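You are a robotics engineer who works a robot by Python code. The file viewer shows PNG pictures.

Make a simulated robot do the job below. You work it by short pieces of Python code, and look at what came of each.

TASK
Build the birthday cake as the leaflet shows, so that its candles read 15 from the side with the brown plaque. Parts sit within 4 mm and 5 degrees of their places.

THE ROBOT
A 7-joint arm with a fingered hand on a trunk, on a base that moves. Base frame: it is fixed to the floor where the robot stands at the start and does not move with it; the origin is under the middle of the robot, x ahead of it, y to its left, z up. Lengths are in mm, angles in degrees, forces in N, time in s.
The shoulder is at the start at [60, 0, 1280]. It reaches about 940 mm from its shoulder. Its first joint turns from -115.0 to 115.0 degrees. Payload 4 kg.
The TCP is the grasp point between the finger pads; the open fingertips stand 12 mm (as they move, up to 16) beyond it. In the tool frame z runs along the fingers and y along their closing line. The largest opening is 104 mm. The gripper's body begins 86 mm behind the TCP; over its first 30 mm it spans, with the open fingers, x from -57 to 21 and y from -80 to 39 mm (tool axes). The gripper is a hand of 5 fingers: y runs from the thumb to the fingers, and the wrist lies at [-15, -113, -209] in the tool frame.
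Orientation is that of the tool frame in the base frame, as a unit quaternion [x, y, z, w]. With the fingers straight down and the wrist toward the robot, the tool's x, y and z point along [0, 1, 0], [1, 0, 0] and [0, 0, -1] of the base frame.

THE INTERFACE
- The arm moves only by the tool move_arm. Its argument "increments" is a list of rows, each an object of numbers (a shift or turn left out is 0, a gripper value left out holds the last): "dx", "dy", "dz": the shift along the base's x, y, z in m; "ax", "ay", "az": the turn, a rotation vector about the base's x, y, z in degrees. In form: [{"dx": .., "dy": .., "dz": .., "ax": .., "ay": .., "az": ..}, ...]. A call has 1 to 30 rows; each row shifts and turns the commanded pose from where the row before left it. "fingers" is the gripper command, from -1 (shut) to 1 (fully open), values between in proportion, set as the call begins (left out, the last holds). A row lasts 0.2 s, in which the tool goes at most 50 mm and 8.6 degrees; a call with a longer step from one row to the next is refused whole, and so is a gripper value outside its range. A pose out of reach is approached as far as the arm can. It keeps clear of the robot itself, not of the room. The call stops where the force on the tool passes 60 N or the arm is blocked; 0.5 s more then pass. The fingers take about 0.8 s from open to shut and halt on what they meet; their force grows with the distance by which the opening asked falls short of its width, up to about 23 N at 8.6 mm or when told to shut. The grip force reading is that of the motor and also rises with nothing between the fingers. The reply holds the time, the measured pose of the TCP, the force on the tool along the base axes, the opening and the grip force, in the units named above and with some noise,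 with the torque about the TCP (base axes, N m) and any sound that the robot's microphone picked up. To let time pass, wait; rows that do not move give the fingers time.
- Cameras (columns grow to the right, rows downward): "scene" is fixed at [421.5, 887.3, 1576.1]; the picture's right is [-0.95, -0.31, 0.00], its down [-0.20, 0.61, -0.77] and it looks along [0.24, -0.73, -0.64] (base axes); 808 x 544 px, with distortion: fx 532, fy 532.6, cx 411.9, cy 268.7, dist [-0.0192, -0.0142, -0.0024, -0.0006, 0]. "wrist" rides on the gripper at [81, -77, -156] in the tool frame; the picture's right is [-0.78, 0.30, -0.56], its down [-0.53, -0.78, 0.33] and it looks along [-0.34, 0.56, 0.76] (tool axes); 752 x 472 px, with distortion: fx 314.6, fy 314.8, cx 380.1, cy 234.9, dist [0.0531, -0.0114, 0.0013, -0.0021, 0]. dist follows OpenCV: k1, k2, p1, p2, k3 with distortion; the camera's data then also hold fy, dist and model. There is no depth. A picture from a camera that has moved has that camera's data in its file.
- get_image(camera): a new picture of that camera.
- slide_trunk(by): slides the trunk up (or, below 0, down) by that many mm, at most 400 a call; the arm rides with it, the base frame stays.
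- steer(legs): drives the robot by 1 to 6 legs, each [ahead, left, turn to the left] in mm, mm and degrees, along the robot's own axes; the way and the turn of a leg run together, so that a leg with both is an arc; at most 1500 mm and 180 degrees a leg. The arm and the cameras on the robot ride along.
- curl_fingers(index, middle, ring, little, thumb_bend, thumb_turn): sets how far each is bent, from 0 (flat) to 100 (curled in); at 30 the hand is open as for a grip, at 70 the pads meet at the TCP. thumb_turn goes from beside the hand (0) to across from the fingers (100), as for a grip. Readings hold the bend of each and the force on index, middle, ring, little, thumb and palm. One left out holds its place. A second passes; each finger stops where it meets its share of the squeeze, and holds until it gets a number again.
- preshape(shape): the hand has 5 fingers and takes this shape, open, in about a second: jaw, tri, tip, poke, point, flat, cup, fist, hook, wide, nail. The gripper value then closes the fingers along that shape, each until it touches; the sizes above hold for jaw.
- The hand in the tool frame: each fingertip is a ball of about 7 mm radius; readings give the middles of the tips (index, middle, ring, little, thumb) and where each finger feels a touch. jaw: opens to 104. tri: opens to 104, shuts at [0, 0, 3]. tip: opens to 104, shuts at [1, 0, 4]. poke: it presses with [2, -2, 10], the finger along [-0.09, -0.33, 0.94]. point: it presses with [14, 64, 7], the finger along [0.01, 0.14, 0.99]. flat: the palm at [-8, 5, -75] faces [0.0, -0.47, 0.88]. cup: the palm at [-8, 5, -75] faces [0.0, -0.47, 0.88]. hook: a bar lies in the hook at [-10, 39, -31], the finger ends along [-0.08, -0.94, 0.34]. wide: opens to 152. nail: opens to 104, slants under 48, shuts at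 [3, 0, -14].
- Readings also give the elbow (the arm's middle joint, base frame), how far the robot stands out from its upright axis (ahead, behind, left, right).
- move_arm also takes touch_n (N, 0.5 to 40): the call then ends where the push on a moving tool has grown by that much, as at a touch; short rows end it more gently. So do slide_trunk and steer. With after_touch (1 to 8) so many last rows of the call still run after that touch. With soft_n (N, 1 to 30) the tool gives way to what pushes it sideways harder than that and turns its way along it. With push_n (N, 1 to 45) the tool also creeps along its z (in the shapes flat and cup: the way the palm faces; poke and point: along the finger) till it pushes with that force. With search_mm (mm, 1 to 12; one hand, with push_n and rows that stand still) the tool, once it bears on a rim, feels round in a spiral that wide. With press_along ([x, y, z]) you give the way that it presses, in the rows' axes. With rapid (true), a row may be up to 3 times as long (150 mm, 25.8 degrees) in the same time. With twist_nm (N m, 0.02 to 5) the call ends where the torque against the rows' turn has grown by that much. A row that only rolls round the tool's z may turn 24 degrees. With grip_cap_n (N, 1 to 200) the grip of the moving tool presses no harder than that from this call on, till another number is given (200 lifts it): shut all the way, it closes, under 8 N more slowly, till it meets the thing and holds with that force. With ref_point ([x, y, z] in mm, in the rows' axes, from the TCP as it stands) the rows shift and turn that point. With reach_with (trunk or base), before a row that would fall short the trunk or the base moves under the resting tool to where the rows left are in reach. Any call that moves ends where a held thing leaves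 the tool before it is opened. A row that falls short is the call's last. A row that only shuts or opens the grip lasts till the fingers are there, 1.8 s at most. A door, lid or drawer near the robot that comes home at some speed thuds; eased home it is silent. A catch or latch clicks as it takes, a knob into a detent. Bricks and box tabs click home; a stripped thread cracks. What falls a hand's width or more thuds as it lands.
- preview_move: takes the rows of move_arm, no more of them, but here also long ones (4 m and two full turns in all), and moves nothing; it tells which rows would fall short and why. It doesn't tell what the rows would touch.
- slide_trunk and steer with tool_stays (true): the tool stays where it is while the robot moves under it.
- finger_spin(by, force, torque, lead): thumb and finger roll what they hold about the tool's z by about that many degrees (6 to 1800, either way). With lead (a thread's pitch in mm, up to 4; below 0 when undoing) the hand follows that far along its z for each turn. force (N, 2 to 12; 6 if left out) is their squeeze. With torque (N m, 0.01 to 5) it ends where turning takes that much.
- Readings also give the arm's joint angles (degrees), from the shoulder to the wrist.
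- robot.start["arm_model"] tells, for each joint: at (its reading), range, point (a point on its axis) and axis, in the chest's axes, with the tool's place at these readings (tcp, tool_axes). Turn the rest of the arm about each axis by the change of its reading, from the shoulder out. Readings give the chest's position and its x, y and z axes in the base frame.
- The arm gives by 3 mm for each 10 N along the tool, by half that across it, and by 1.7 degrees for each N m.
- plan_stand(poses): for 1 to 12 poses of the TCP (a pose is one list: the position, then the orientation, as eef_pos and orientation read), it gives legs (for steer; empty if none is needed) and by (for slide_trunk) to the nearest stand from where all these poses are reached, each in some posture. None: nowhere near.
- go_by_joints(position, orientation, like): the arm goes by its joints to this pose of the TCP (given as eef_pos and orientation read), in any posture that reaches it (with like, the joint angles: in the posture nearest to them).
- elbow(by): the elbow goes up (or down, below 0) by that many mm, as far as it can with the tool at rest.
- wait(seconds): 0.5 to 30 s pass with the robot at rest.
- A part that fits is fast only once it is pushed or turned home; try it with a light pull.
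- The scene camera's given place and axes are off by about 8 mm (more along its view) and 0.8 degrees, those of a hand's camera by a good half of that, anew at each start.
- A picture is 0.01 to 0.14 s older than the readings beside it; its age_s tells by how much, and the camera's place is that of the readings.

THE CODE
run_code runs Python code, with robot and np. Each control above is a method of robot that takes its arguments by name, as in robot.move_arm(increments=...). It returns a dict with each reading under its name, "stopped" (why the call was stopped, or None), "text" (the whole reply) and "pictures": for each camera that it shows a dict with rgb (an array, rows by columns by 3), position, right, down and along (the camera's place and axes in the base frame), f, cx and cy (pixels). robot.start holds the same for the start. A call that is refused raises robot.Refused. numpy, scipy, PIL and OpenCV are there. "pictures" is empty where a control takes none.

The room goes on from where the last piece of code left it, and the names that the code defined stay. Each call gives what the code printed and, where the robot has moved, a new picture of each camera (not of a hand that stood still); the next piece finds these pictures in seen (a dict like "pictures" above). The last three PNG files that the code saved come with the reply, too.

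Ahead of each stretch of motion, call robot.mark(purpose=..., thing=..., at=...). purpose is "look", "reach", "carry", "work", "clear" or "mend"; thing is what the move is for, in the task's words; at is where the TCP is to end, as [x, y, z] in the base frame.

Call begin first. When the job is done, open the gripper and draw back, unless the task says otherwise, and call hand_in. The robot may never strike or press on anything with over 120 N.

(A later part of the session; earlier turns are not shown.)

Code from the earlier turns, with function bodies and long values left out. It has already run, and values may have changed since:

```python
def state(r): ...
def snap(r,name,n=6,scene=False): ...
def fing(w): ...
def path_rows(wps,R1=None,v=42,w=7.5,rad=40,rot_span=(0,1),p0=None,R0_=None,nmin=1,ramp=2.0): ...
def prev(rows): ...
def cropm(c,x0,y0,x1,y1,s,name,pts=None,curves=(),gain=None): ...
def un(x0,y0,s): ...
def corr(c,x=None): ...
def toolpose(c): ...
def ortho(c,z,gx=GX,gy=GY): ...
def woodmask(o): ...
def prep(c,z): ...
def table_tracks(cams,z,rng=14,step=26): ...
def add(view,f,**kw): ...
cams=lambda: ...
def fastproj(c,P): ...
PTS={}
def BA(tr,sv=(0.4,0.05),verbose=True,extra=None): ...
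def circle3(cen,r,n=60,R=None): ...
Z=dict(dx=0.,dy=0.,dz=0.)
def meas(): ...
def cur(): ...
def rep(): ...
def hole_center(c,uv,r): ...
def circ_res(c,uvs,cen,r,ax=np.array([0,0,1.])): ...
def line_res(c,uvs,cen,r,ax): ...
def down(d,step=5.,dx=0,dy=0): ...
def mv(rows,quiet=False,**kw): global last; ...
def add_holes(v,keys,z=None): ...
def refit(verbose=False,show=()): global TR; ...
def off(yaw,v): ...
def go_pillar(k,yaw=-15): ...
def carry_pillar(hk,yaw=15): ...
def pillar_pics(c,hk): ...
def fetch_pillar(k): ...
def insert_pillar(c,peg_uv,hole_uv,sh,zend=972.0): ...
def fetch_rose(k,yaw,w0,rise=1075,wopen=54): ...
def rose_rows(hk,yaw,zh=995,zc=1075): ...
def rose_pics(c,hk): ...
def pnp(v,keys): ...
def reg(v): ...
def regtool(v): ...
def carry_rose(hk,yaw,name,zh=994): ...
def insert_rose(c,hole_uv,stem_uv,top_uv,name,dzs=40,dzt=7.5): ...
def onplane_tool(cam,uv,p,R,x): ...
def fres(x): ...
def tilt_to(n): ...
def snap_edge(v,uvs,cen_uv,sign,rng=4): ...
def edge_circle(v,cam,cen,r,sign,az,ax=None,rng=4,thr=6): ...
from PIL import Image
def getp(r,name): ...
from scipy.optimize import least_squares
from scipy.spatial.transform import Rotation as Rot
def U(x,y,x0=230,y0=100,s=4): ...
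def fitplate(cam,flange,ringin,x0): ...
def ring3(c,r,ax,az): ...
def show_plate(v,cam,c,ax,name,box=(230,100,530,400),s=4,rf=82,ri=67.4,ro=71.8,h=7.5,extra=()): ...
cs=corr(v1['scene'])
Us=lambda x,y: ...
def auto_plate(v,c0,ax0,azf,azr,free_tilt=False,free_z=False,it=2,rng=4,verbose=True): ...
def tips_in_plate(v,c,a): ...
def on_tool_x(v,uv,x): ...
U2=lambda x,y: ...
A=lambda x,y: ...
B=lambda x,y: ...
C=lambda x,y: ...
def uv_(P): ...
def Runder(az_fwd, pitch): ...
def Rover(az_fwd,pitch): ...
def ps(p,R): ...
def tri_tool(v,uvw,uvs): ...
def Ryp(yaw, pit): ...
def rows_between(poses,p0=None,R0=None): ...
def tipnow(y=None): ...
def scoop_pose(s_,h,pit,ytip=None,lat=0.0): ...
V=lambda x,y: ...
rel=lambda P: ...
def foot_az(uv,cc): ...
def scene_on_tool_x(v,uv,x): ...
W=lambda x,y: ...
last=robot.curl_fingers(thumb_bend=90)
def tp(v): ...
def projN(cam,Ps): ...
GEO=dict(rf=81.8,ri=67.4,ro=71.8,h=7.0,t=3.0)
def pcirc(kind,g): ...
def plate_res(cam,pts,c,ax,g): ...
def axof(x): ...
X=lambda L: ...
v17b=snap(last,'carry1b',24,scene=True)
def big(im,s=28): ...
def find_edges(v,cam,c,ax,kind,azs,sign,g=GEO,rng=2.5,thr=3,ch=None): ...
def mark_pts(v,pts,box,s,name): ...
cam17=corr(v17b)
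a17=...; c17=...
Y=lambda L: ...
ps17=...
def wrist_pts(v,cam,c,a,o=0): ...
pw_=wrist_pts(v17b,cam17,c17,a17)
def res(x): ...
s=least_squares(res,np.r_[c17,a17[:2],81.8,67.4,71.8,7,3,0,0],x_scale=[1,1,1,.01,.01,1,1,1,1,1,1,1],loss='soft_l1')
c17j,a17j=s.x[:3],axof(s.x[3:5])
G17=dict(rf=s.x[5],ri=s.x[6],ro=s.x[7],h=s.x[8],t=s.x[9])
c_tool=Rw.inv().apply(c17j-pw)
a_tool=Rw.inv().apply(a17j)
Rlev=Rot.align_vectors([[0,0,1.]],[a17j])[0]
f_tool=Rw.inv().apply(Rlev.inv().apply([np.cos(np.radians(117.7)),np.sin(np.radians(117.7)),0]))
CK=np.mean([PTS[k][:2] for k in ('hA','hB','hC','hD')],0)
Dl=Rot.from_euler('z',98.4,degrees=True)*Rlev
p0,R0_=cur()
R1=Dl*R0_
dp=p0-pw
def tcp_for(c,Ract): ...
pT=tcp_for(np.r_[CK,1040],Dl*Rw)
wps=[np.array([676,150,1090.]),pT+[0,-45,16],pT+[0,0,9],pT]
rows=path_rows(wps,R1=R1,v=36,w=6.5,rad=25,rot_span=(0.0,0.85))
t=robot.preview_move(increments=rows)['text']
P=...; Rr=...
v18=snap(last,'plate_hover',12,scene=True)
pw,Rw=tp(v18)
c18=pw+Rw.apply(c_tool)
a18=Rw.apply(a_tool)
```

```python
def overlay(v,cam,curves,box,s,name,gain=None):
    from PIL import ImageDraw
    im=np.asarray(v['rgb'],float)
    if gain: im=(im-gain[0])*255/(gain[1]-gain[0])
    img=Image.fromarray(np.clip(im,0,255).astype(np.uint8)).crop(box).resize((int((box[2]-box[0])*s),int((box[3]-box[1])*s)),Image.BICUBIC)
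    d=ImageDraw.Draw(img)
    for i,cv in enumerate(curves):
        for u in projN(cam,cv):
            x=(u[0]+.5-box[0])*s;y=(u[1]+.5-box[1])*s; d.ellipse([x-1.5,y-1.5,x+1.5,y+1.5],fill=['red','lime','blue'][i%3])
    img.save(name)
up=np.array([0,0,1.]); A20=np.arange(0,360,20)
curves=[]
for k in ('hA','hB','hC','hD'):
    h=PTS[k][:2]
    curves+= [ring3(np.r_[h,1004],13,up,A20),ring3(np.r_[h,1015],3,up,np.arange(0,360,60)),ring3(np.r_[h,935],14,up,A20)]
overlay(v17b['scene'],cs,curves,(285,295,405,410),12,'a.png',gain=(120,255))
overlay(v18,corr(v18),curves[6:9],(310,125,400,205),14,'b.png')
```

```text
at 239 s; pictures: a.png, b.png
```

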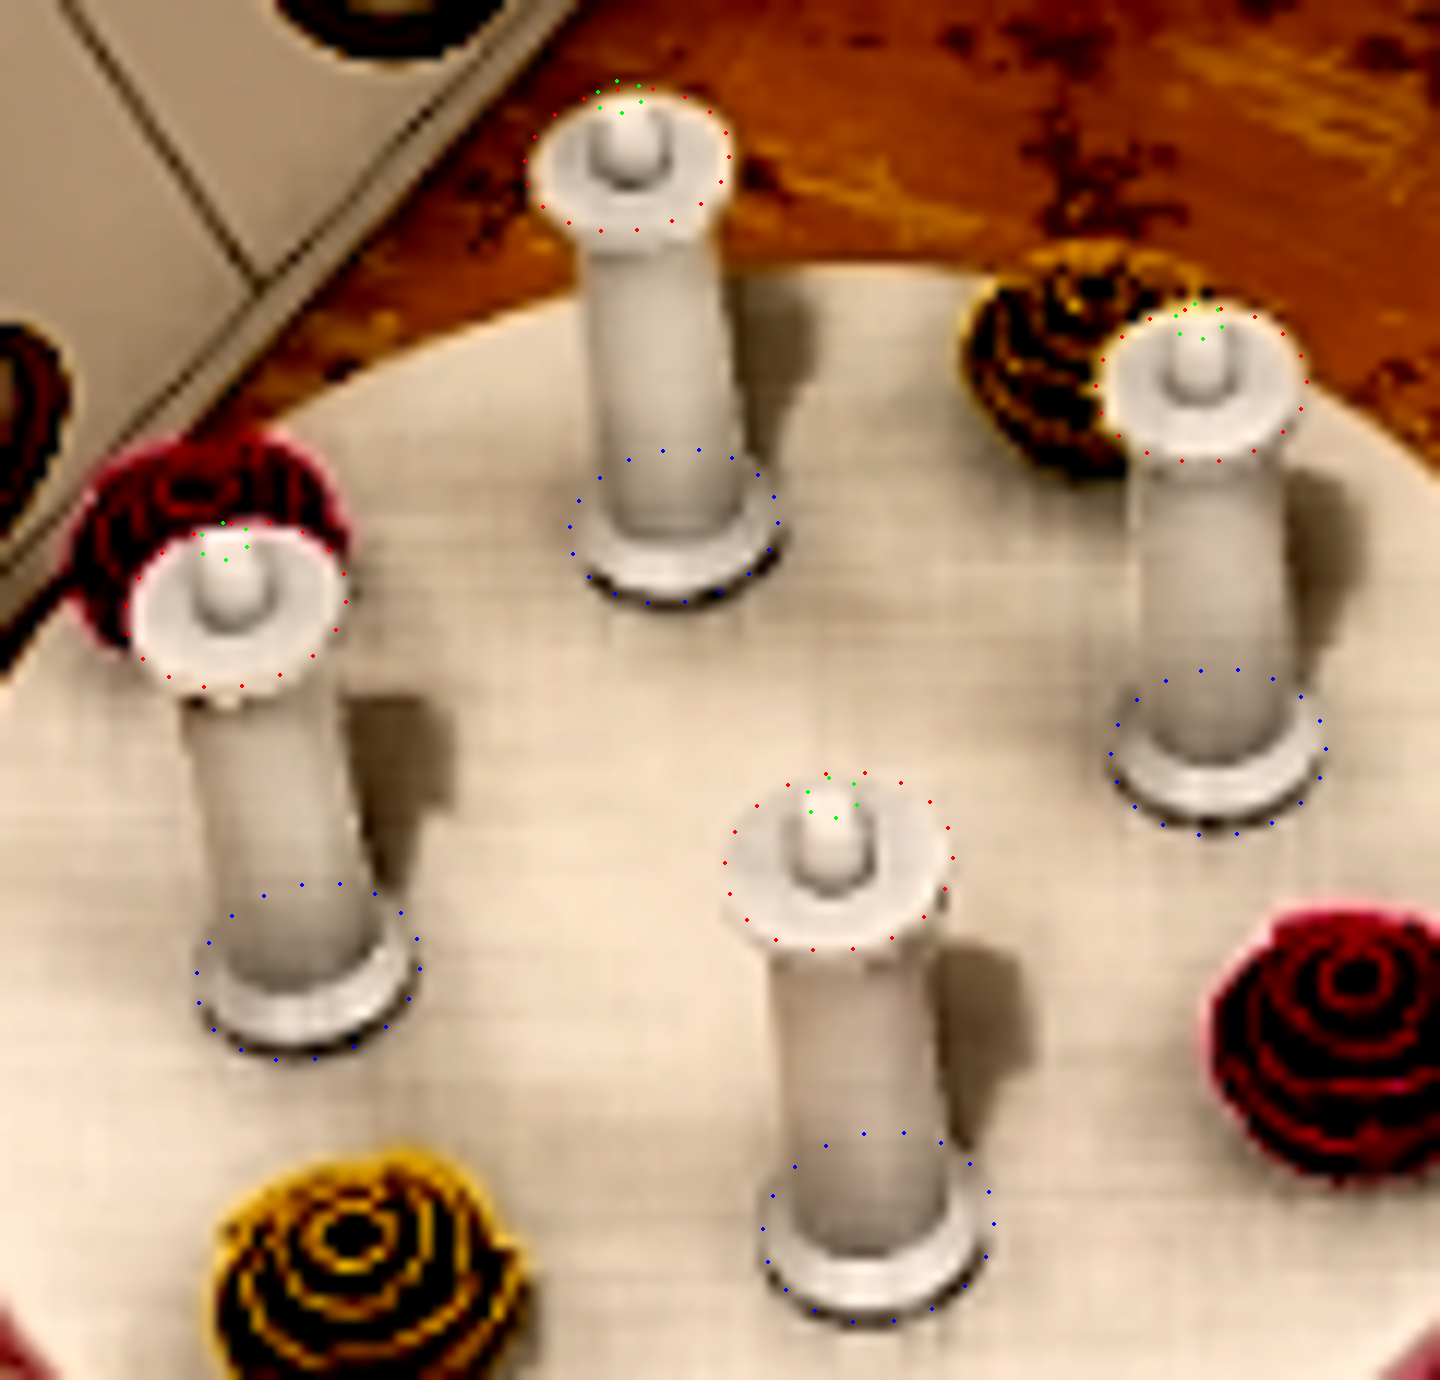

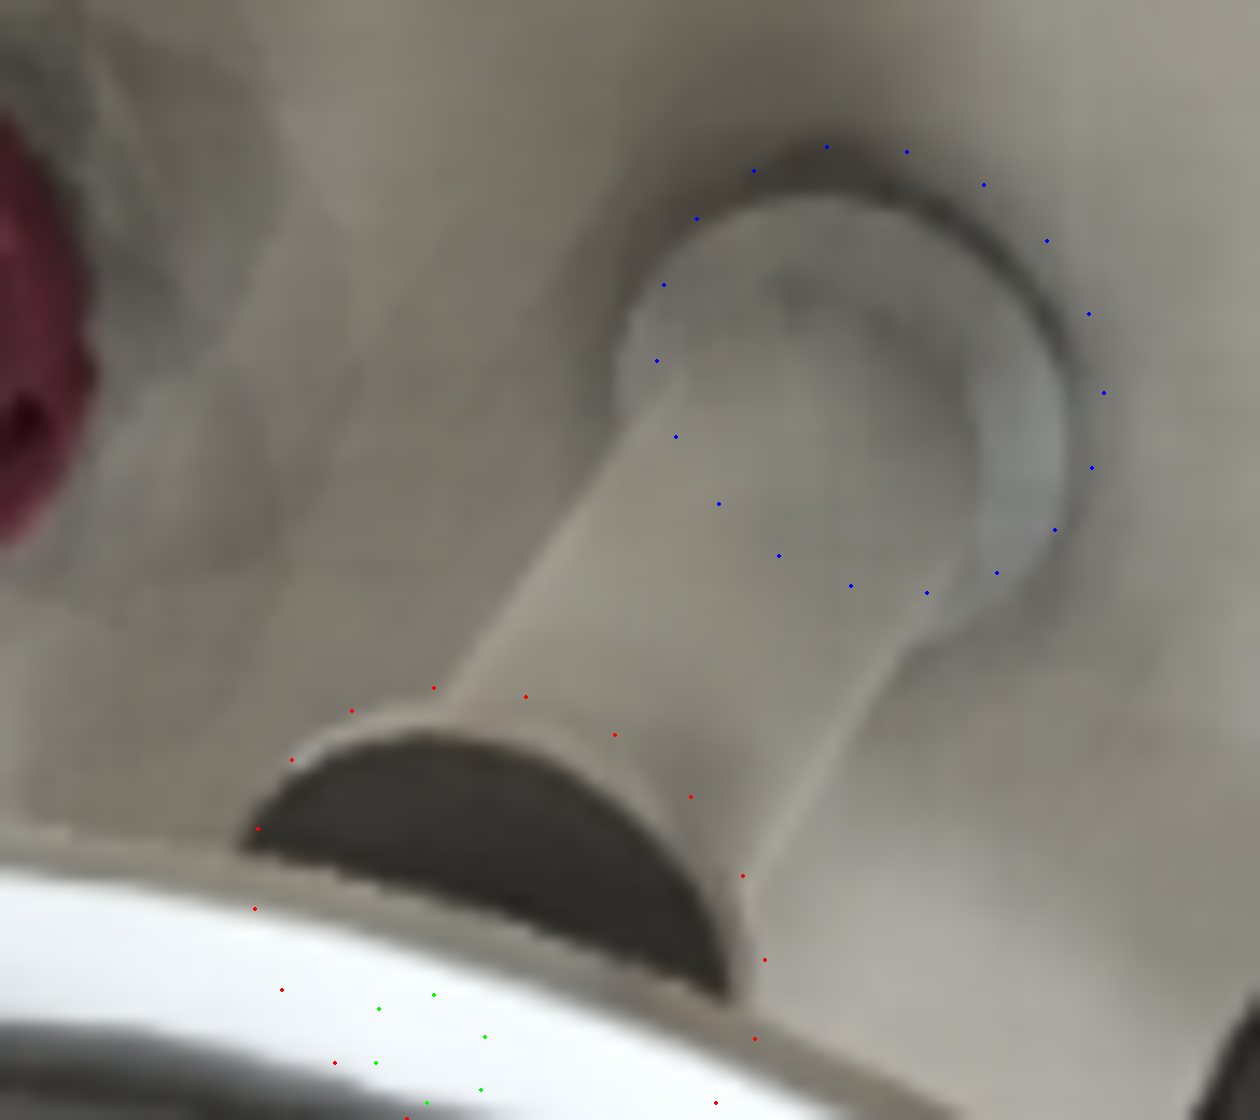

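```python
def shifted(cam,d):
    c=dict(cam); c['position']=np.array(cam['position'])+d; return c
def scene_pts(v,c,a):
    return {'fb':find_edges(v,cs,c,a,'fb',np.r_[np.arange(20,45,5),np.arange(165,200,4)],-1,rng=2),'ft':find_edges(v,cs,c,a,'ft',np.r_[np.arange(200,240,4),np.arange(-55,15,4)],-1,rng=2),
            'ri':find_edges(v,cs,c,a,'ri',np.r_[np.arange(195,240,4),np.arange(-85,20,4)],+1,rng=2,thr=2),
            'ro':find_edges(v,cs,c,a,'ro',np.arange(40,180,4),-1,rng=2,thr=2)}
def wrist_pts2(v,cam,c,a,o=98):
    return {'fb':find_edges(v,cam,c,a,'fb',np.r_[np.arange(-125,-100,4)]+o,-1,rng=1.2),'ft':find_edges(v,cam,c,a,'ft',np.r_[np.arange(-175,-60,4),np.arange(52,82,3)]+o,-1,rng=1.5),
        'ro':find_edges(v,cam,c,a,'ro',np.r_[np.arange(-170,-95,4),np.arange(-45,5,4)]+o,-1),
        'ri':find_edges(v,cam,c,a,'ri',np.r_[np.arange(-75,76,4)]+o,+1)}
cam18=corr(v18)
c_s=c18+[-1.5,1.5,-0.5]
ps=scene_pts(v18['scene'],c_s,a18); pw_=wrist_pts2(v18,cam18,c18,a18); pw_['fb']=[]
mark_pts(v18['scene'],ps,(275,270,415,375),10,'a.png'); mark_pts(v18,pw_,(200,150,500,400),5,'b.png')
discC=[U(x,y,310,125,14) for x,y in [(246,838),(290,782),(360,743),(440,733),(540,755),(620,805),(690,885),(727,975)]]
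baseC=[U(x,y,310,125,14) for x,y in [(616,380),(640,290),(720,215),(820,192),(920,218),(1010,285),(1060,380),(1066,470),(1030,570)]]
def res(x):
    c=x[:3]; a=axof(x[3:5]); cw=shifted(cam18,x[5:8])
    return np.r_[plate_res(cw,pw_,c,a,GEO)/0.5,plate_res(cs,ps,c,a,GEO)/0.3,
                 circ_res(cw,discC,np.r_[PTS['hC'][:2],1004],13)/0.4,circ_res(cw,baseC,np.r_[PTS['hC'][:2],936],14)/0.8,x[5:8]/3]
s=least_squares(res,np.r_[c_s,0,0,0,0,0],x_scale=[1,1,1,.01,.01,1,1,1],loss='soft_l1')
print(np.round(s.x,3)); print(np.round(s.fun,1))
s2=least_squares(lambda x:plate_res(cs,ps,np.r_[x[:2],s.x[2]],axof(x[2:4]),GEO),np.r_[c_s[:2],0,0],x_scale=[1,1,.01,.01],loss='soft_l1',f_scale=0.3); print('scene only',np.round(s2.x,3))
```

```text
[ 688.43  417.81 1036.85   -0.01    0.01   -0.38   -1.24   -3.24]
[ 1.4  0.9  1.   0.2 -0.  -0.2  0.1  0.2  0.   0.4  0.5  0.2 -0.2  0.4 -0.   0.3 -0.2 -1.1 -0.1  0.2 -0.2  0.3 -0.1  0.2  0.5  0.8  0.7 -0.3  0.6  0.1 -1.1 -0.5 -2.3  0.8 -0.7 -1.3  0.3 -1.1 -0.4 -1.  -0.  -3.7 -0.2
  0.2  0.8  0.4 -0.2 -0.  -0.4 -0.1  0.  -0.1 -0.  -0.1 -0.2  0.1 -0.2 -0.3 -0.2 -0.6 -1.   0.  -0.4 -0.3 -0.1 -0.2 -0.1 -0.2 -0.1 -0.4 -0.1 -0.2 -0.1 -0.  -0.1  0.  -0.1 -0.2 -0.2  0.1 -0.4 -0.4 -0.1 -0.3  0.1 -0.6
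 -0.2 -0.2  0.4 -0.2  0.3  0.3  0.2  0.   0.3  0.8  0.5 -4.3 -1.  -0.2  0.9  0.5  2.8  2.4  2.3  2.4  1.9  1.5  0.9  1.1 -0.3 -0.2 -0.6  0.1  0.1  0.1 -0.2 -0.2 -0.1 -0.4 -0.4  0.5 -0.5  0.4  1.7  1.3 -1.1  0.1  0.3
  0.2  0.4  0.5  0.3  0.5  0.6  0.7  0.9  0.2 -0.  -1.1 -1.2 -1.3 -0.9 -0.7 -0.3  0.   0.  -0.6  0.1 -0.6 -0.5 -0.2 -1.1 -0.1 -0.1 -0.1 -0.5 -0.8 -0.2 -0.2 -0.2 -0.3 -0.4 -0.8 -0.2  0.  -0.4 -0.2 -0.4 -0.2 -0.4 -0.2
 -0.   0.  -0.2  0.7  0.1  0.2  0.8  1.2  1.2  0.6 -0.  -0.2 -0.1 -0.6 -0.1 -0.9 -1.1 -0.3 -0.4 -0.2 -0.  -0.9 -0.1 -1.5 -0.7 -0.3 -1.5 -0.4  0.1  0.2 -0.8 -0.4 -0.3 -0.3 -0.6 -0.2  0.1 -0.3  0.4 -0.3 -0.  -2.2 -1.8
 -0.9 -0.2  0.7  0.8  0.8  0.9  0.2 -0.2 -0.6 -0.7 -0.8 -0.4 -0.3 -0.1  0.6 -0.1 -0.4 -1.1]
scene only [688.42 417.76  -0.01   0.01]
at 239 s; pictures: a.png, b.png
```

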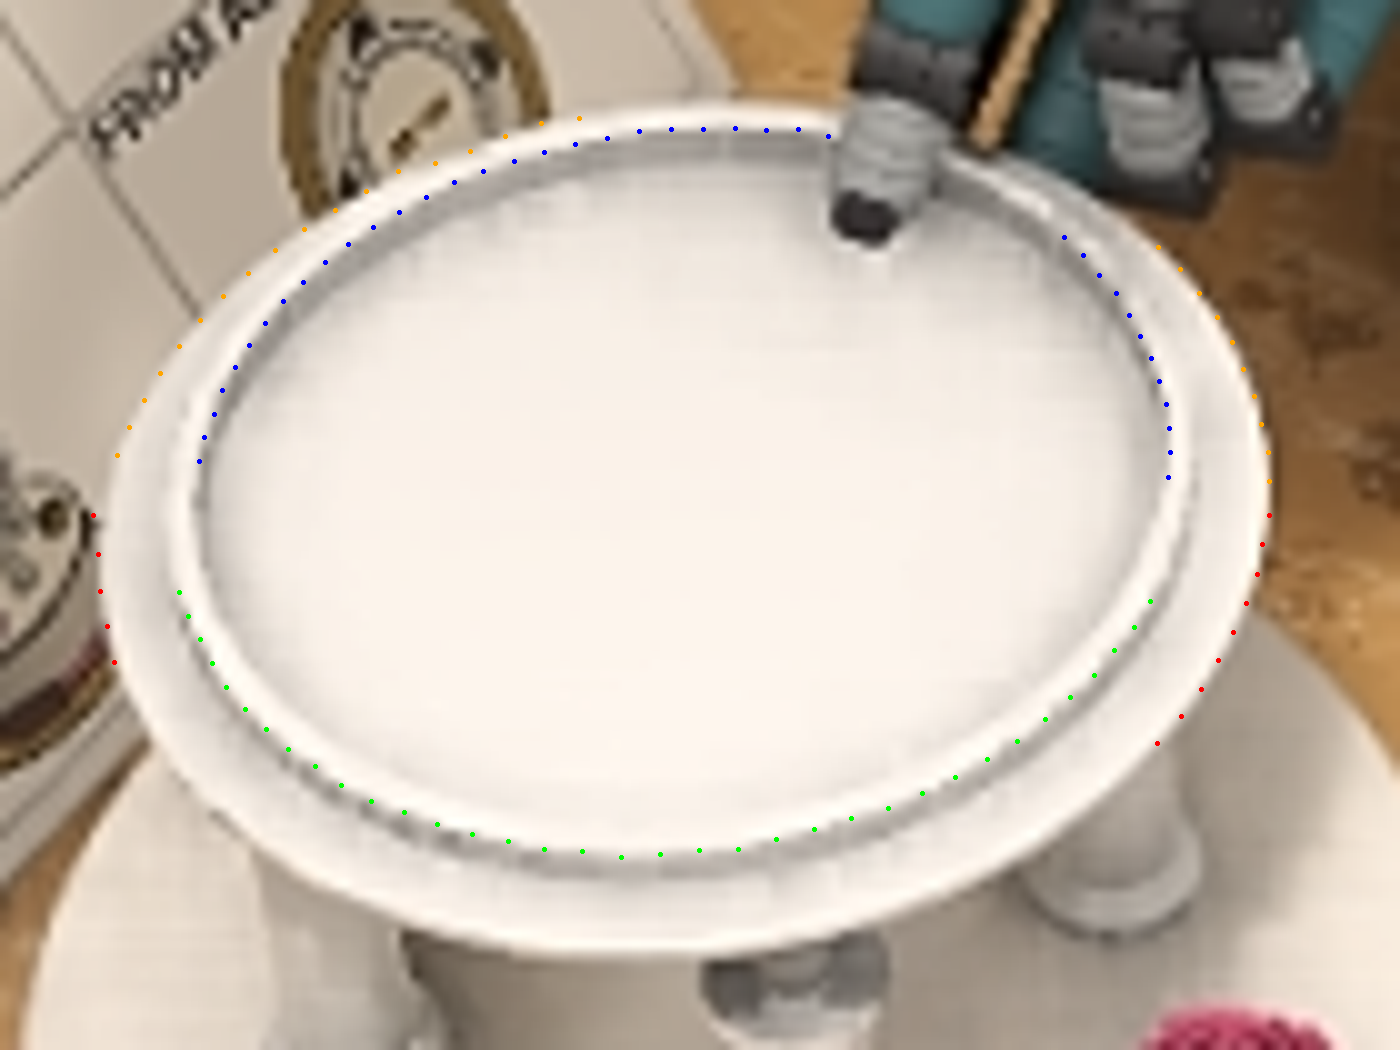

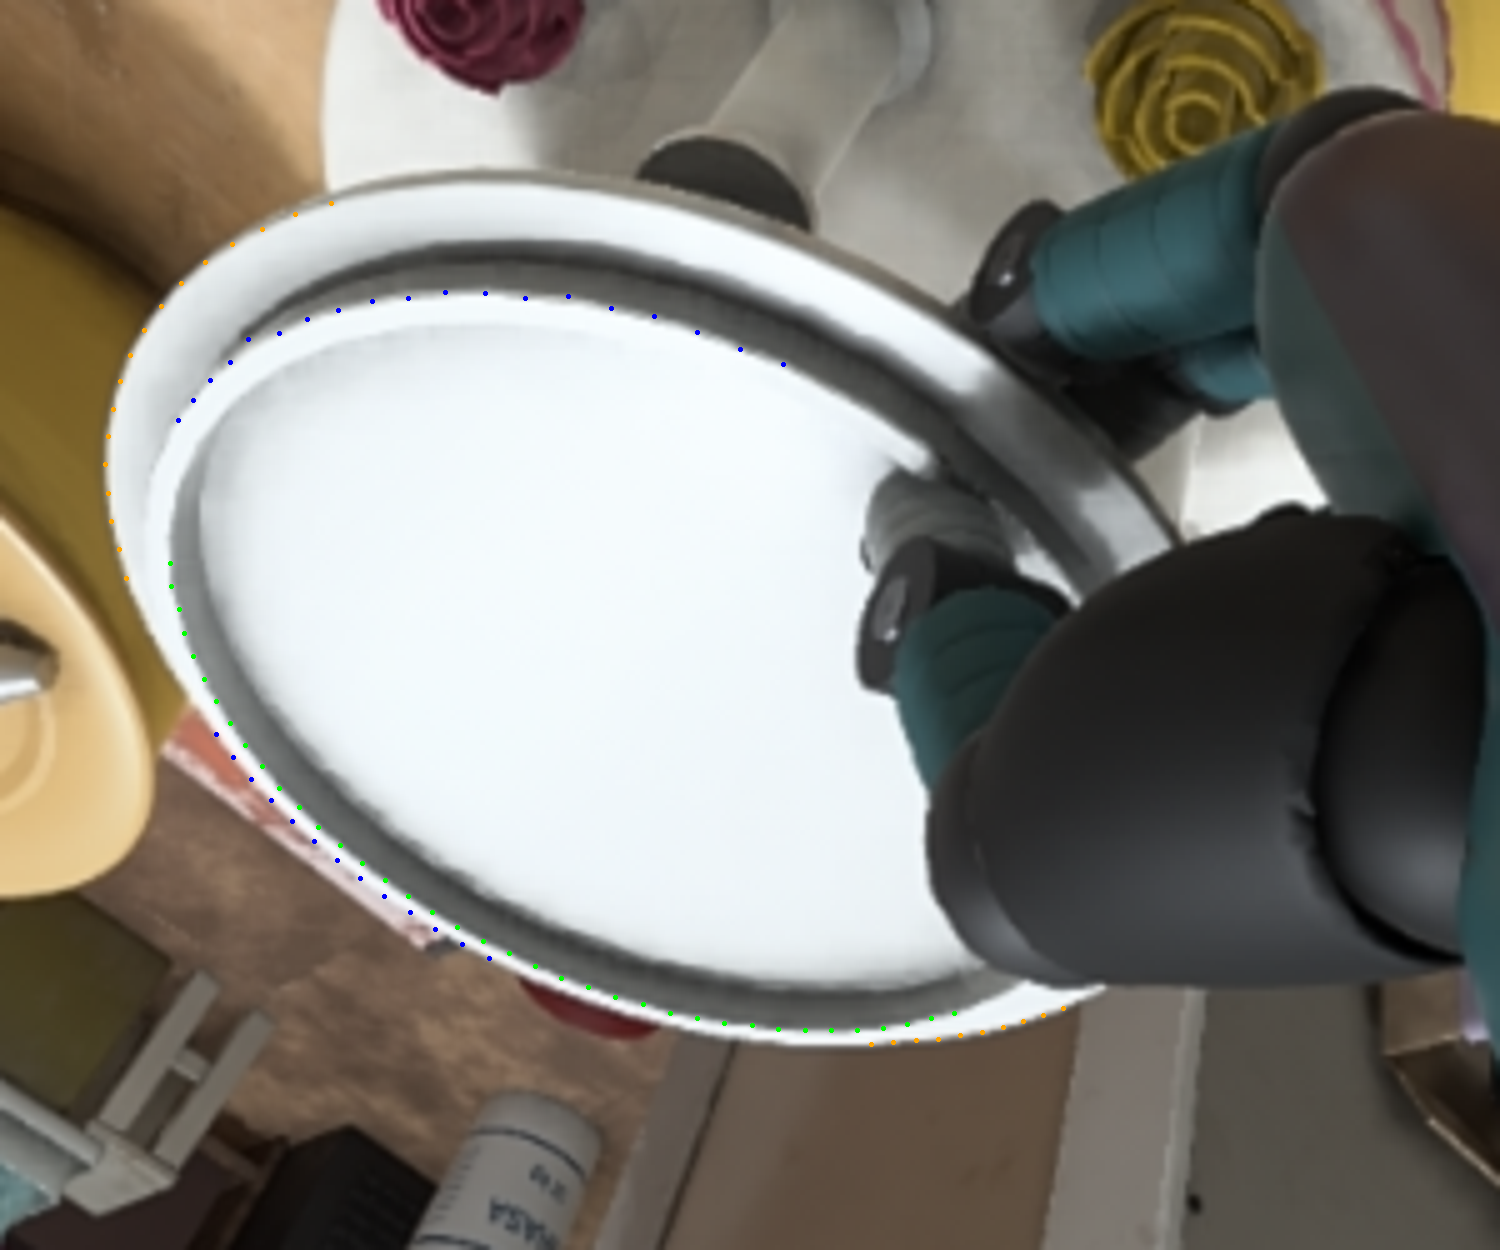

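```python
cP=s.x[:3].copy(); aP=axof(s.x[3:5]); print(aP)
dw=s.x[5:8].copy()
p0,R0_=cur()
Dr=Rot.from_euler('z',0.45,degrees=True)*Rot.align_vectors([[0,0,1.]],[aP*[0.7,0.7,1]])[0]
arm=(pw+dw)-cP       # TCP relative to the plate's centre
p1=p0+(np.r_[CK,cP[2]-4]-cP)+(Dr.apply(arm)-arm)
rows=rows_between([(p1,Dr*R0_)])+[dict(dz=-0.002)]*9+[dict(dz=-0.001)]*2
robot.mark(purpose='carry', thing='separator plate', at=[float(x) for x in p1-[0,0,15.5]])
r=mv(rows,touch_n=2.2)
print('went down',p0[2]-cur()[0][2],last['fingertips'])
v19=snap(last,'plate_down',8,scene=True)
ce=np.r_[CK,cP[2]-(p0[2]-cur()[0][2])]
overlay(v19['scene'],cs,[ring3(np.r_[CK,1017.4],82.1,up,np.arange(0,360,5)),ring3(np.r_[CK,1024.8],67.9,up,np.arange(0,360,5))],(270,270,430,420),8,'a.png')
overlay(v19,corr(v19),curves[6:9],(200,100,500,380),5,'b.png')
```

```text
[-0.01  0.01  1.  ]
t 242.0 stop stopped in row 11: the force on the tool changed by as much as was asked; the commanded pose now lies on the row's line, as far along as the tool got p [ 676.6  375.3 1038.7] cmd [ 673.91  375.35 1038.72] yaw -66.1 z [ 1.8 55.4] F [0.4, 0.1, 1.2] T [-0.06, -0.05, -0.03] w 6.0 g 15.2 ff [9.5, 4.3, 0.0, 0.0, 16.8, 0.0] q [-5. 40.  7. 98. 52. 42. 59.]
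   | touch: [[11.3, 32.7, -27.9], [-7.7, 20.3, 3.6], -, -, [4.4, 20.7, -10.8]]
   | stopped in row 11: the force on the tool changed by as much as was asked; the commanded pose now lies on the row's line, as far along as the tool got
went down 18.655264542659552 [[8.1, 28.4, 5.5], [-8.5, 26.2, 4.6], [-24.9, -7.5, -54.9], [-36.2, -8.2, -62.0], [6.3, 18.1, -12.6]]
at 242 s; pictures: scene, wrist, a.png, b.png
```

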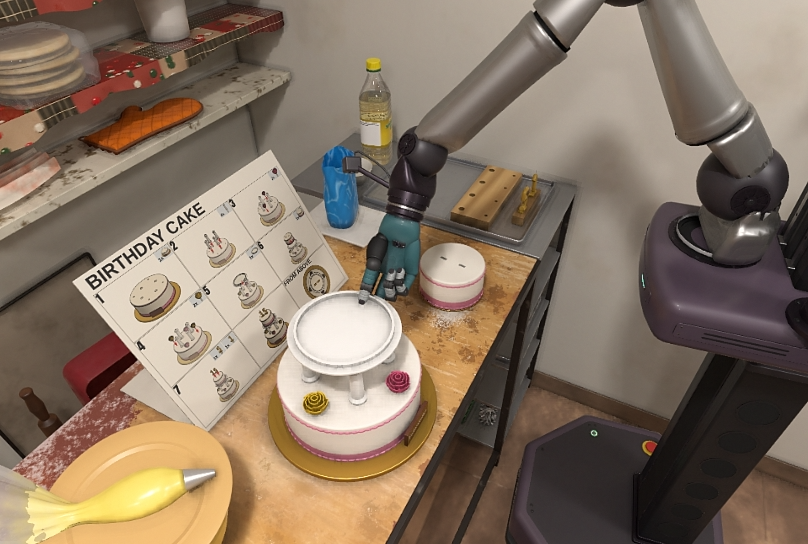

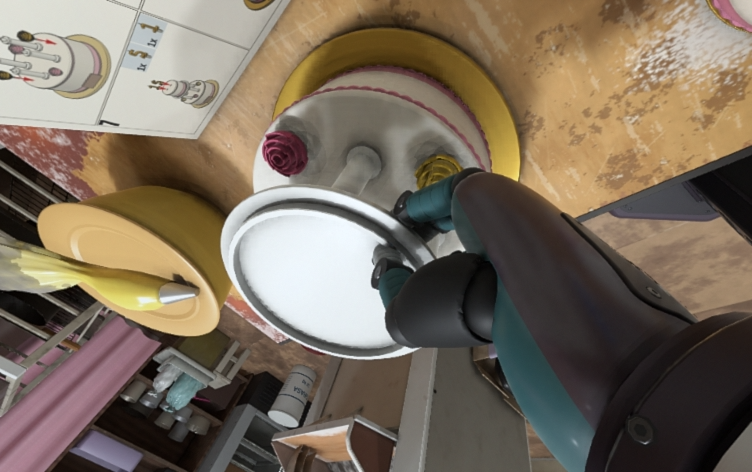

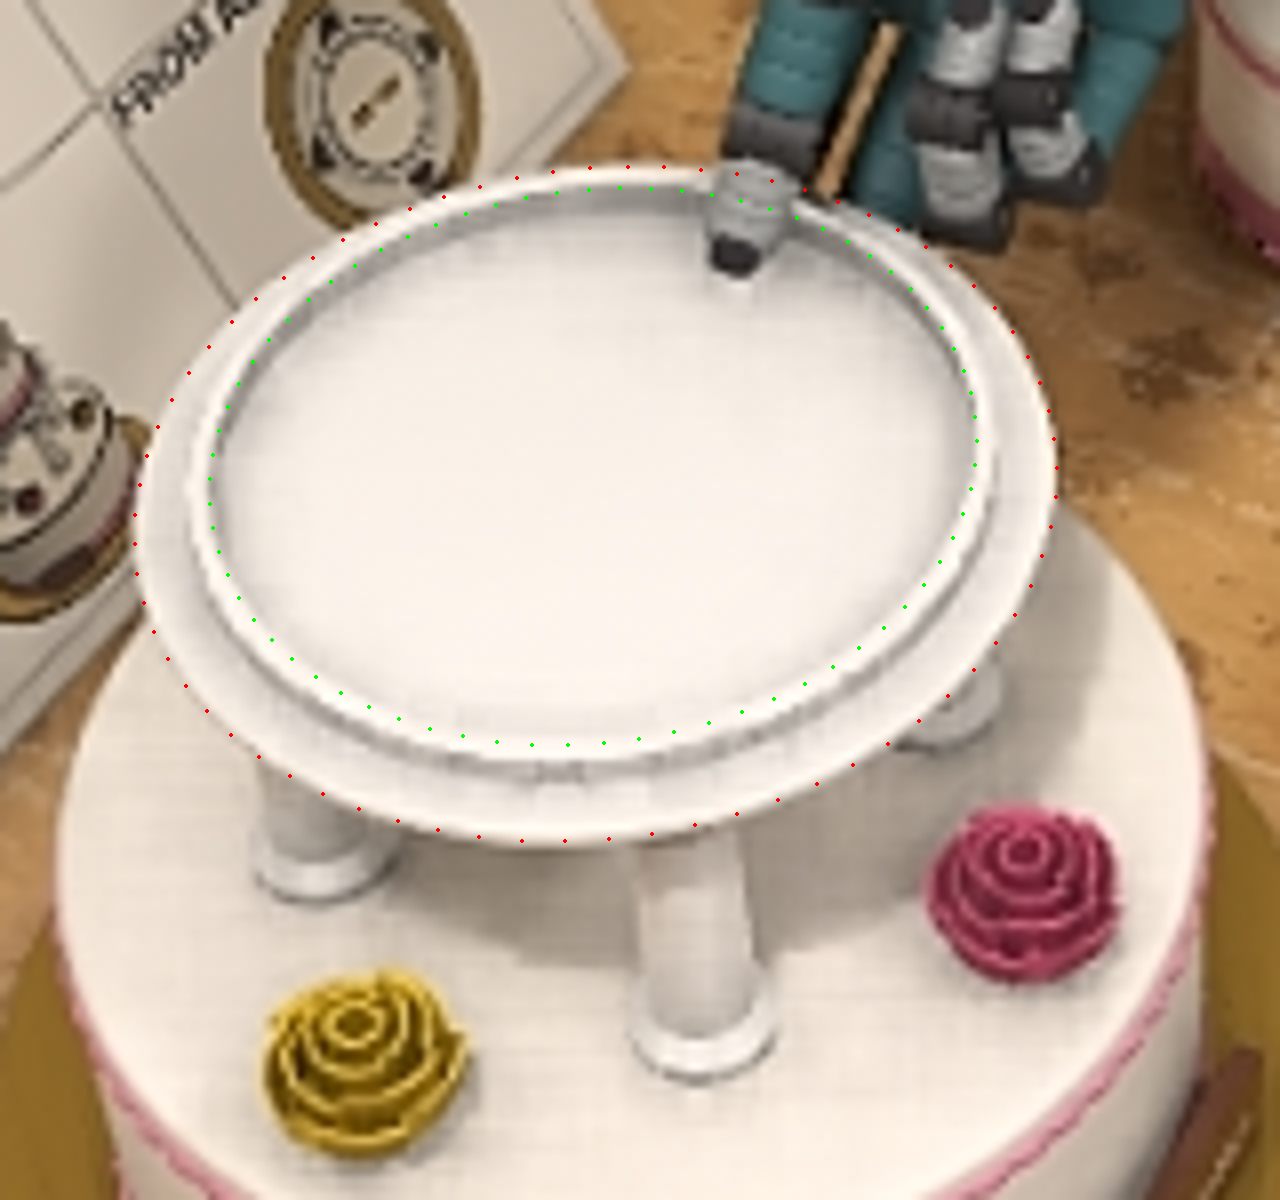

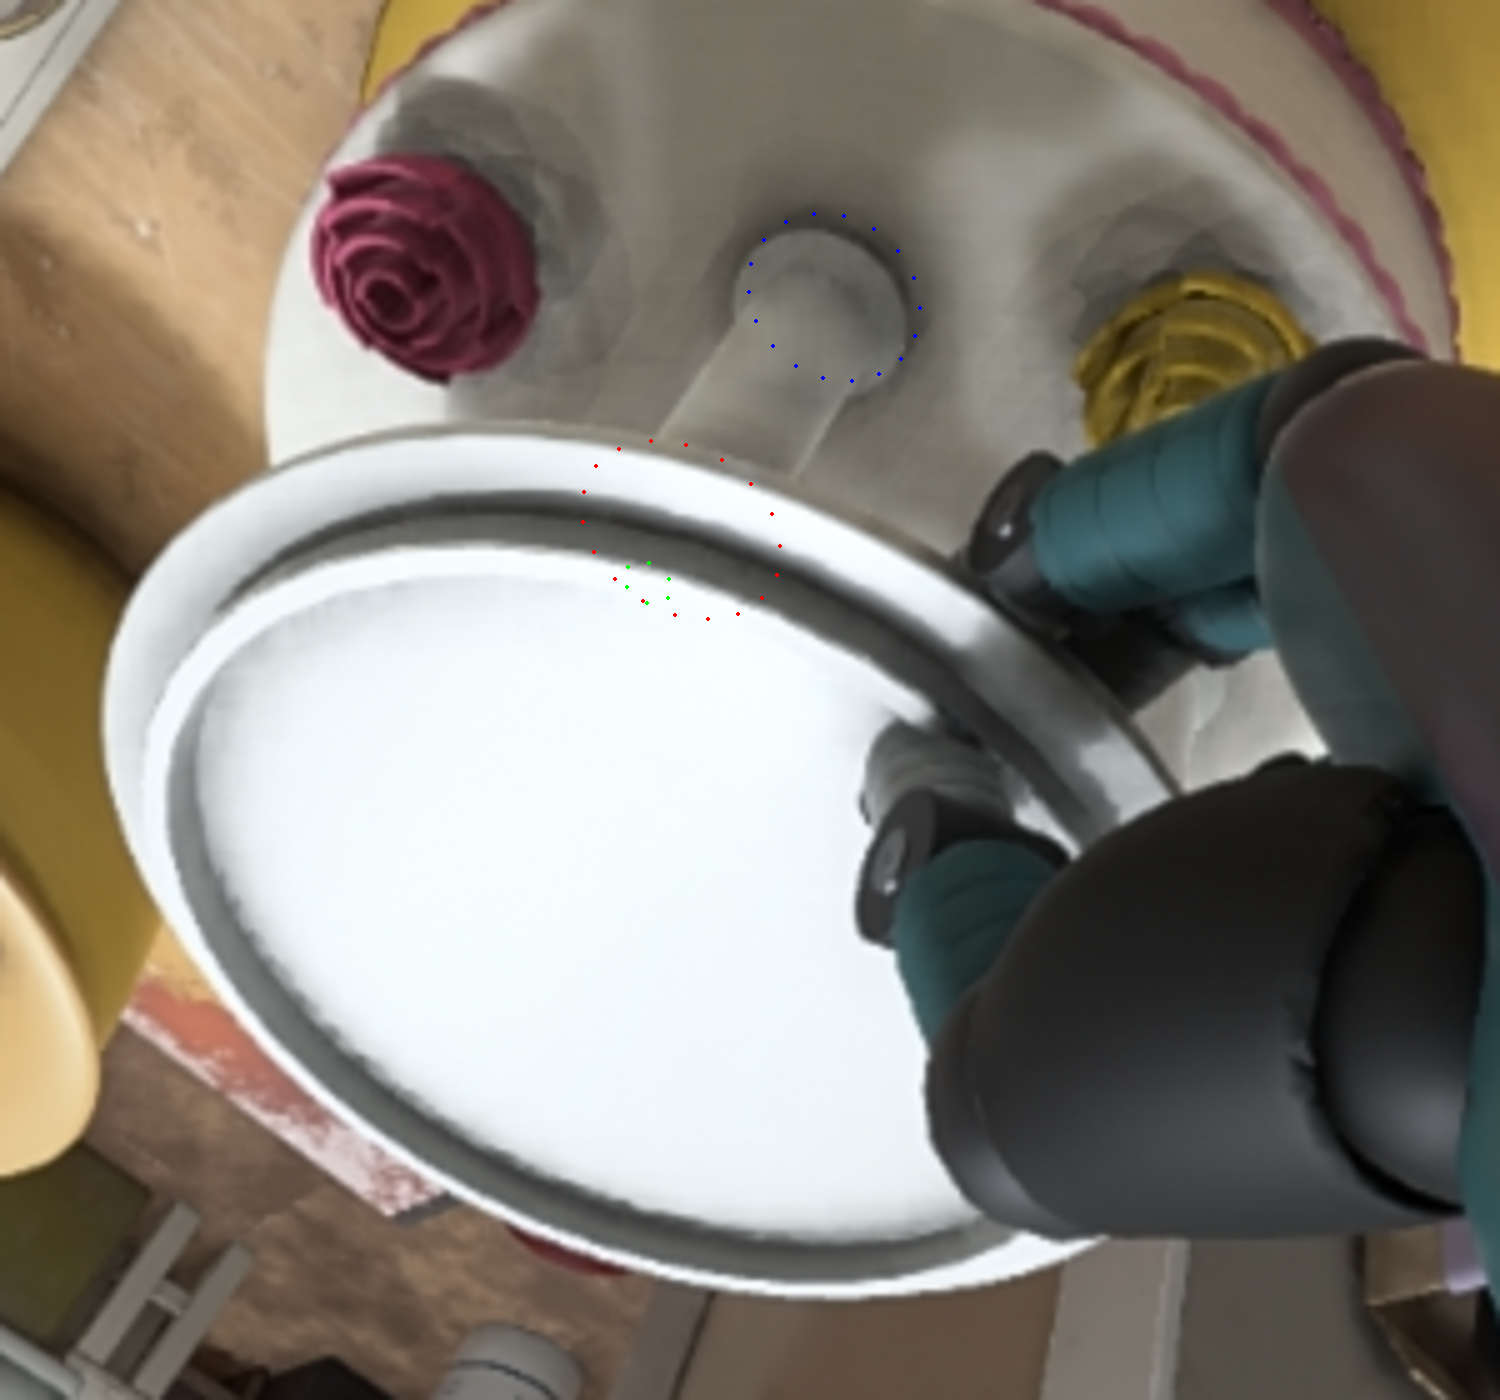

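```python
robot.mark(purpose='work', thing='separator plate', at=[float(x) for x in cur()[0]-[0,0,1]])
r=mv([dict(dz=-0.0005),dict(dz=-0.0005),Z,Z],touch_n=3.0)
robot.mark(purpose='clear', thing='separator plate', at=[674.0,300.0,1045.0])
last=robot.curl_fingers(thumb_bend=55); rep()
print(last['fingertips'],last['bend'])
v20=snap(last,'plate_rel',6,scene=True)
tgt=[ring3(np.r_[CK,1017.4],82.1,up,np.arange(0,360,5)),ring3(np.r_[CK,1024.8],67.9,up,np.arange(0,360,5))]
overlay(v20['scene'],cs,tgt,(270,270,430,420),8,'a.png')
cropm(v20,200,100,500,380,4,'b.png')
```

```text
t 242.9 stop None p [ 676.1  375.7 1038.6] cmd [ 673.91  375.35 1037.72] yaw -65.9 z [ 1.6 55.4] F [0.2, -1.2, 3.8] T [-0.11, -0.01, 0.0] w 6.0 g 15.9 ff [9.2, 4.1, 0.0, 0.1, 18.3, 0.1] q [-5. 40.  7. 98. 52. 42. 59.]
   | mean force: [-0.03, -1.0, 2.32]
   | touch: [[10.9, 32.0, -28.6], [-7.9, 20.4, 3.8], -, -, [4.2, 21.0, -9.6]]
t 243.9 stop None p [ 673.7  376.7 1037.7] cmd [ 673.91  375.35 1037.72] yaw -66.2 z [ 1.7 55.4] F [0.9, -0.6, -0.9] T [-0.02, 0.0, 0.02] w 30.1 g 0.2 ff [0.2, 0.2, 0.1, 0.0, 0.0, 0.0] q [-5. 40.  8. 98. 52. 41. 58.]
   | mean force: [-0.18, -0.49, 0.42]
[[8.1, 28.4, 5.5], [-8.5, 26.2, 4.6], [-24.9, -7.5, -54.9], [-36.2, -8.2, -62.0], [1.3, -15.4, -1.3]] [53.0, 54.0, 95.0, 96.0, 55.0, 100.0]
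at 244 s; pictures: scene, wrist, a.png, b.png
```

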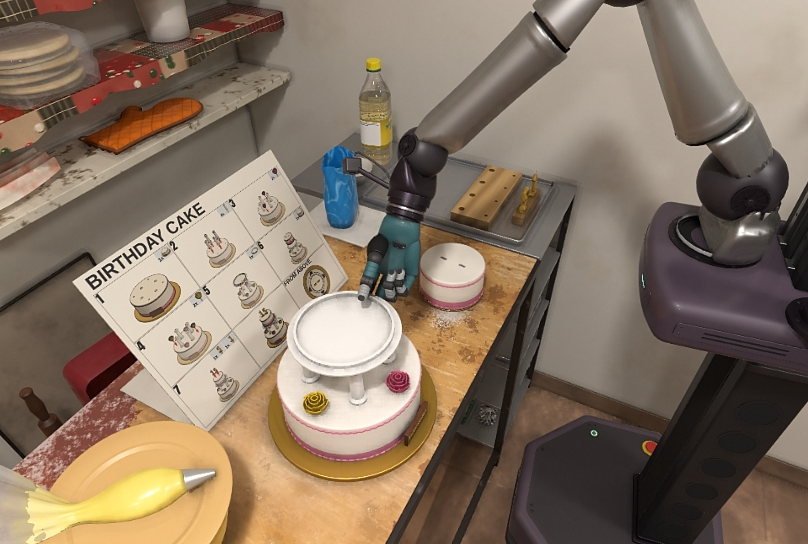

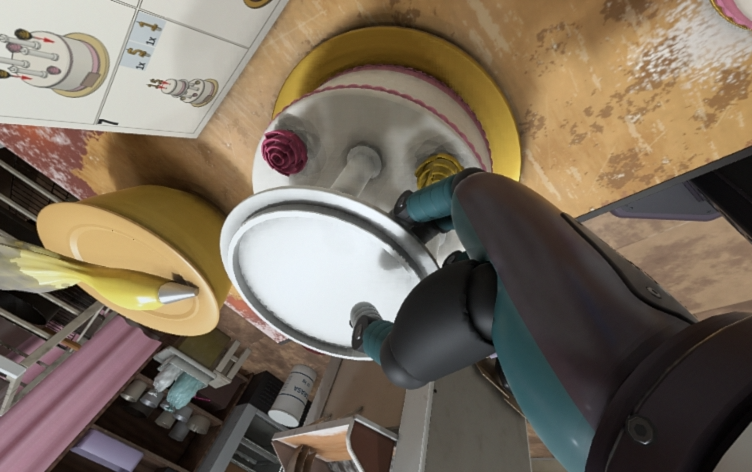

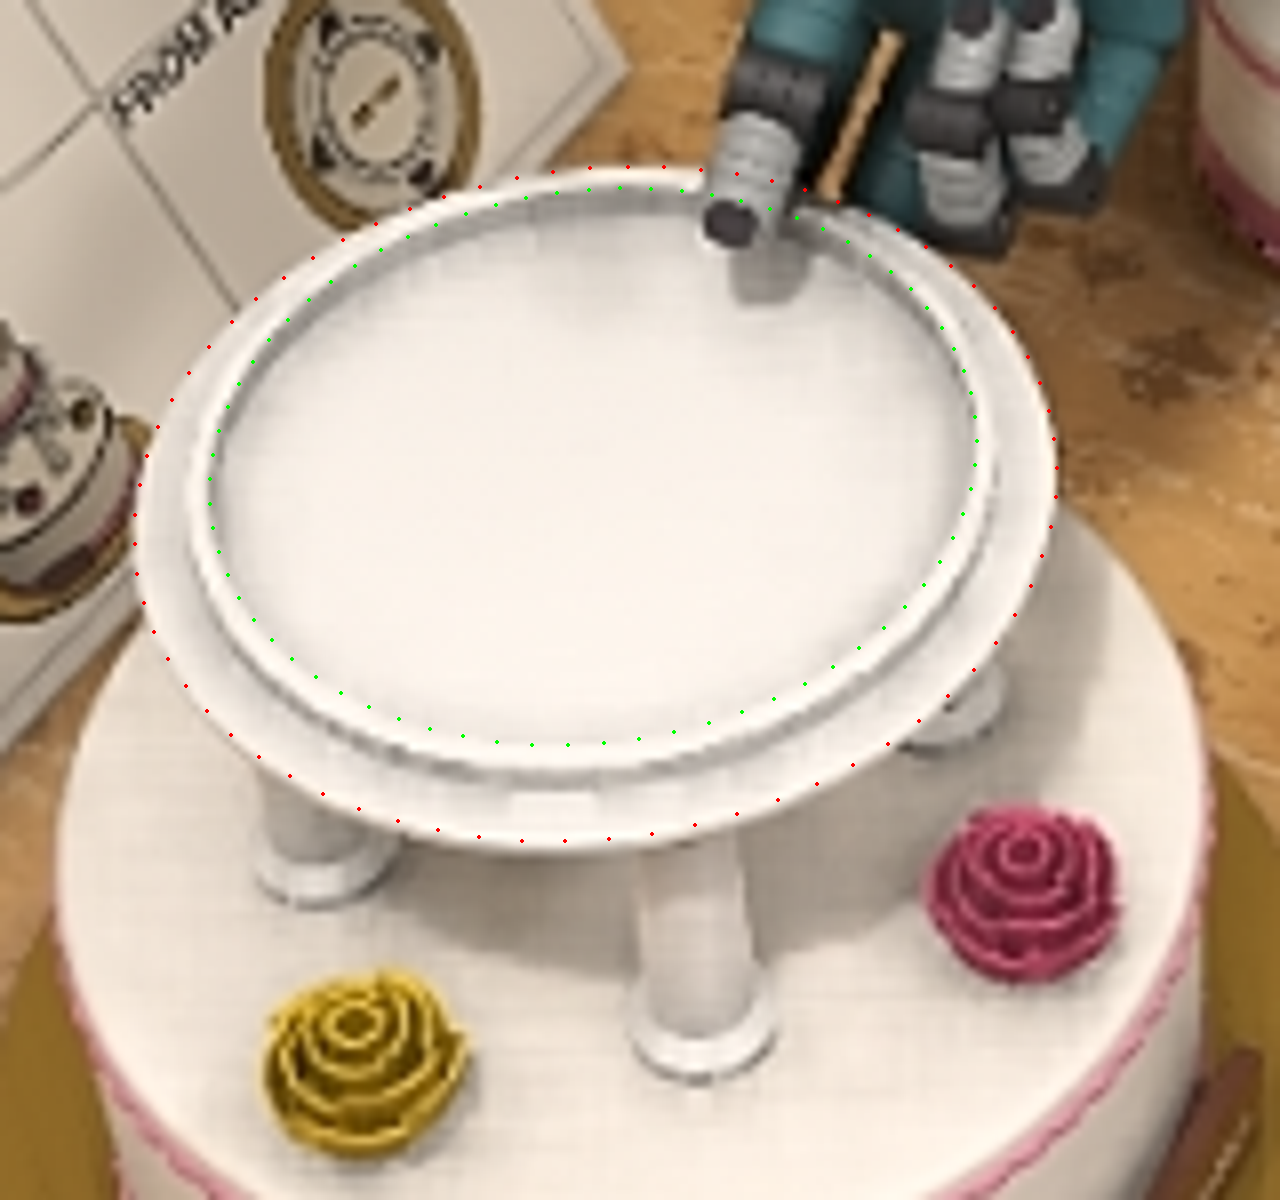

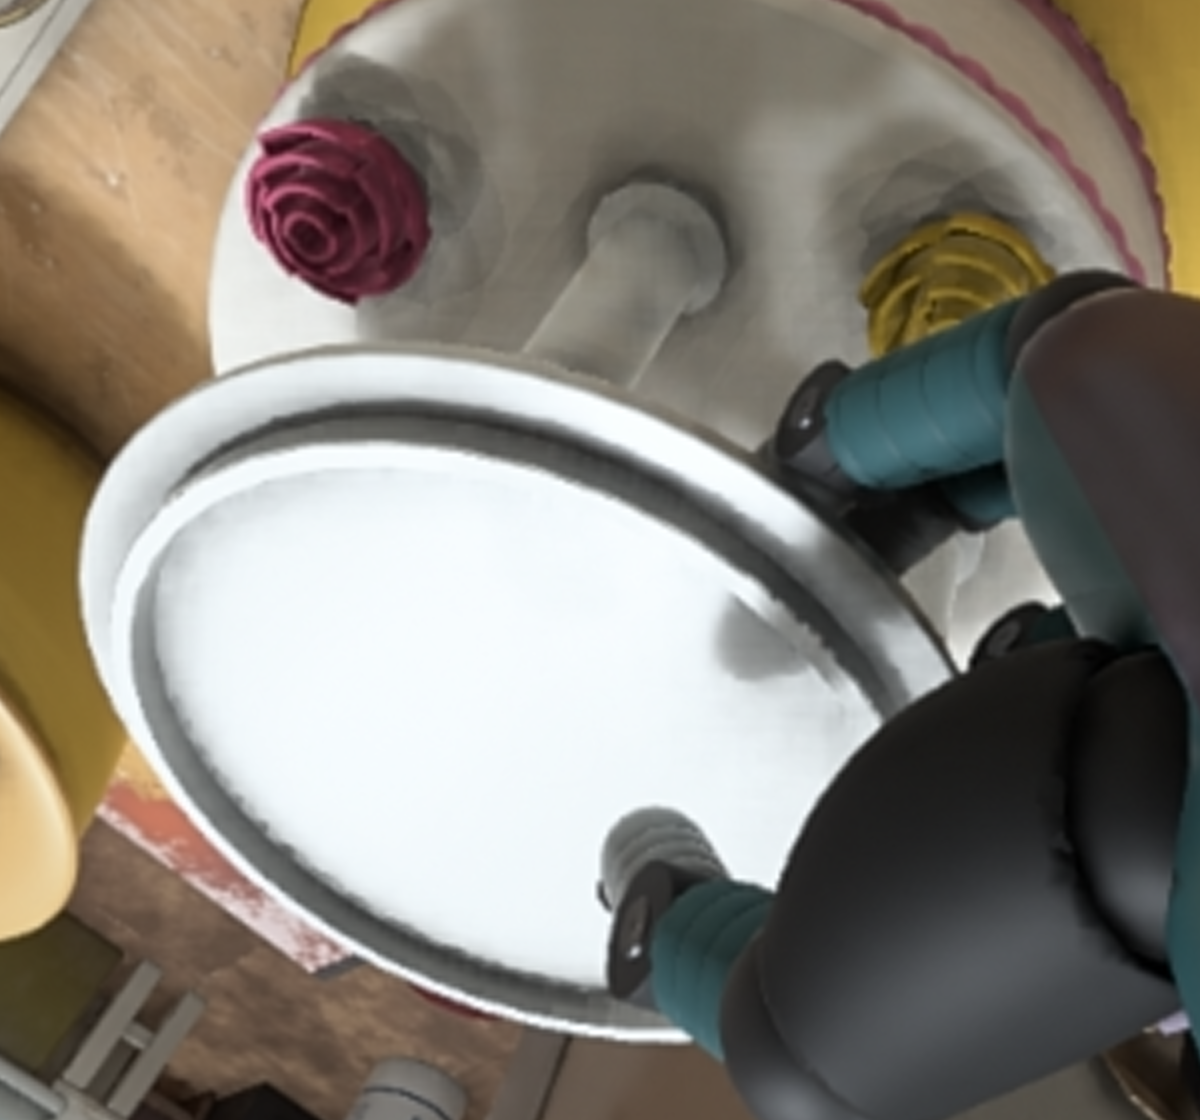

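```python
p0,R0_=cur()
b=np.array([np.cos(np.radians(-95)),np.sin(np.radians(-95)),0])
poses=[(p0+[0,0,-3],R0_),(p0+b*3+[0,0,-7.5],R0_),(p0+b*14+[0,0,-9],R0_),(p0+b*34+[0,0,-9],R0_),(p0+b*58+[0,0,-9],R0_),(p0+b*82+[0,0,-9],R0_),(p0+b*100+[0,0,-9],R0_)]
rows=rows_between(poses)
robot.mark(purpose='clear', thing='separator plate', at=[float(x) for x in poses[-1][0]])
t=robot.preview_move(increments=rows)['text']; assert 'every row is in reach' in t
r=mv(rows)
v21=snap(last,'plate_done',10,scene=True)
overlay(v21['scene'],cs,tgt,(270,270,430,420),8,'a.png')
cropm(v21,240,170,480,400,6,'b.png')
ps=scene_pts(v21['scene'],np.r_[CK,1017.4],up)
for zf in (1016.4,1017.4):
    s2=least_squares(lambda x:plate_res(cs,ps,np.r_[x[:2],zf],axof(x[2:4]),GEO),np.r_[CK,0,0],x_scale=[1,1,.01,.01],loss='soft_l1',f_scale=0.3); print(zf,np.round(s2.x[:2],1),np.degrees(s2.x[2:]))
```

```text
t 245.9 stop None p [ 665.8  277.4 1028.6] cmd [ 665.19  275.74 1028.72] yaw -65.9 z [ 1.7 55.4] F [-0.1, 0.3, -0.6] T [0.02, -0.02, -0.01] w 41.5 g 0.1 ff [0.0, 0.1, 0.0, 0.0, 0.0, 0.0] q [  6.  39.   6. 101.  51.  47.  48.]
1016.4 [688.2 419. ] [-0.23  0.47]
1017.4 [687.7 419.8] [-0.16  0.33]
at 246 s; pictures: scene, wrist, a.png, b.png
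```

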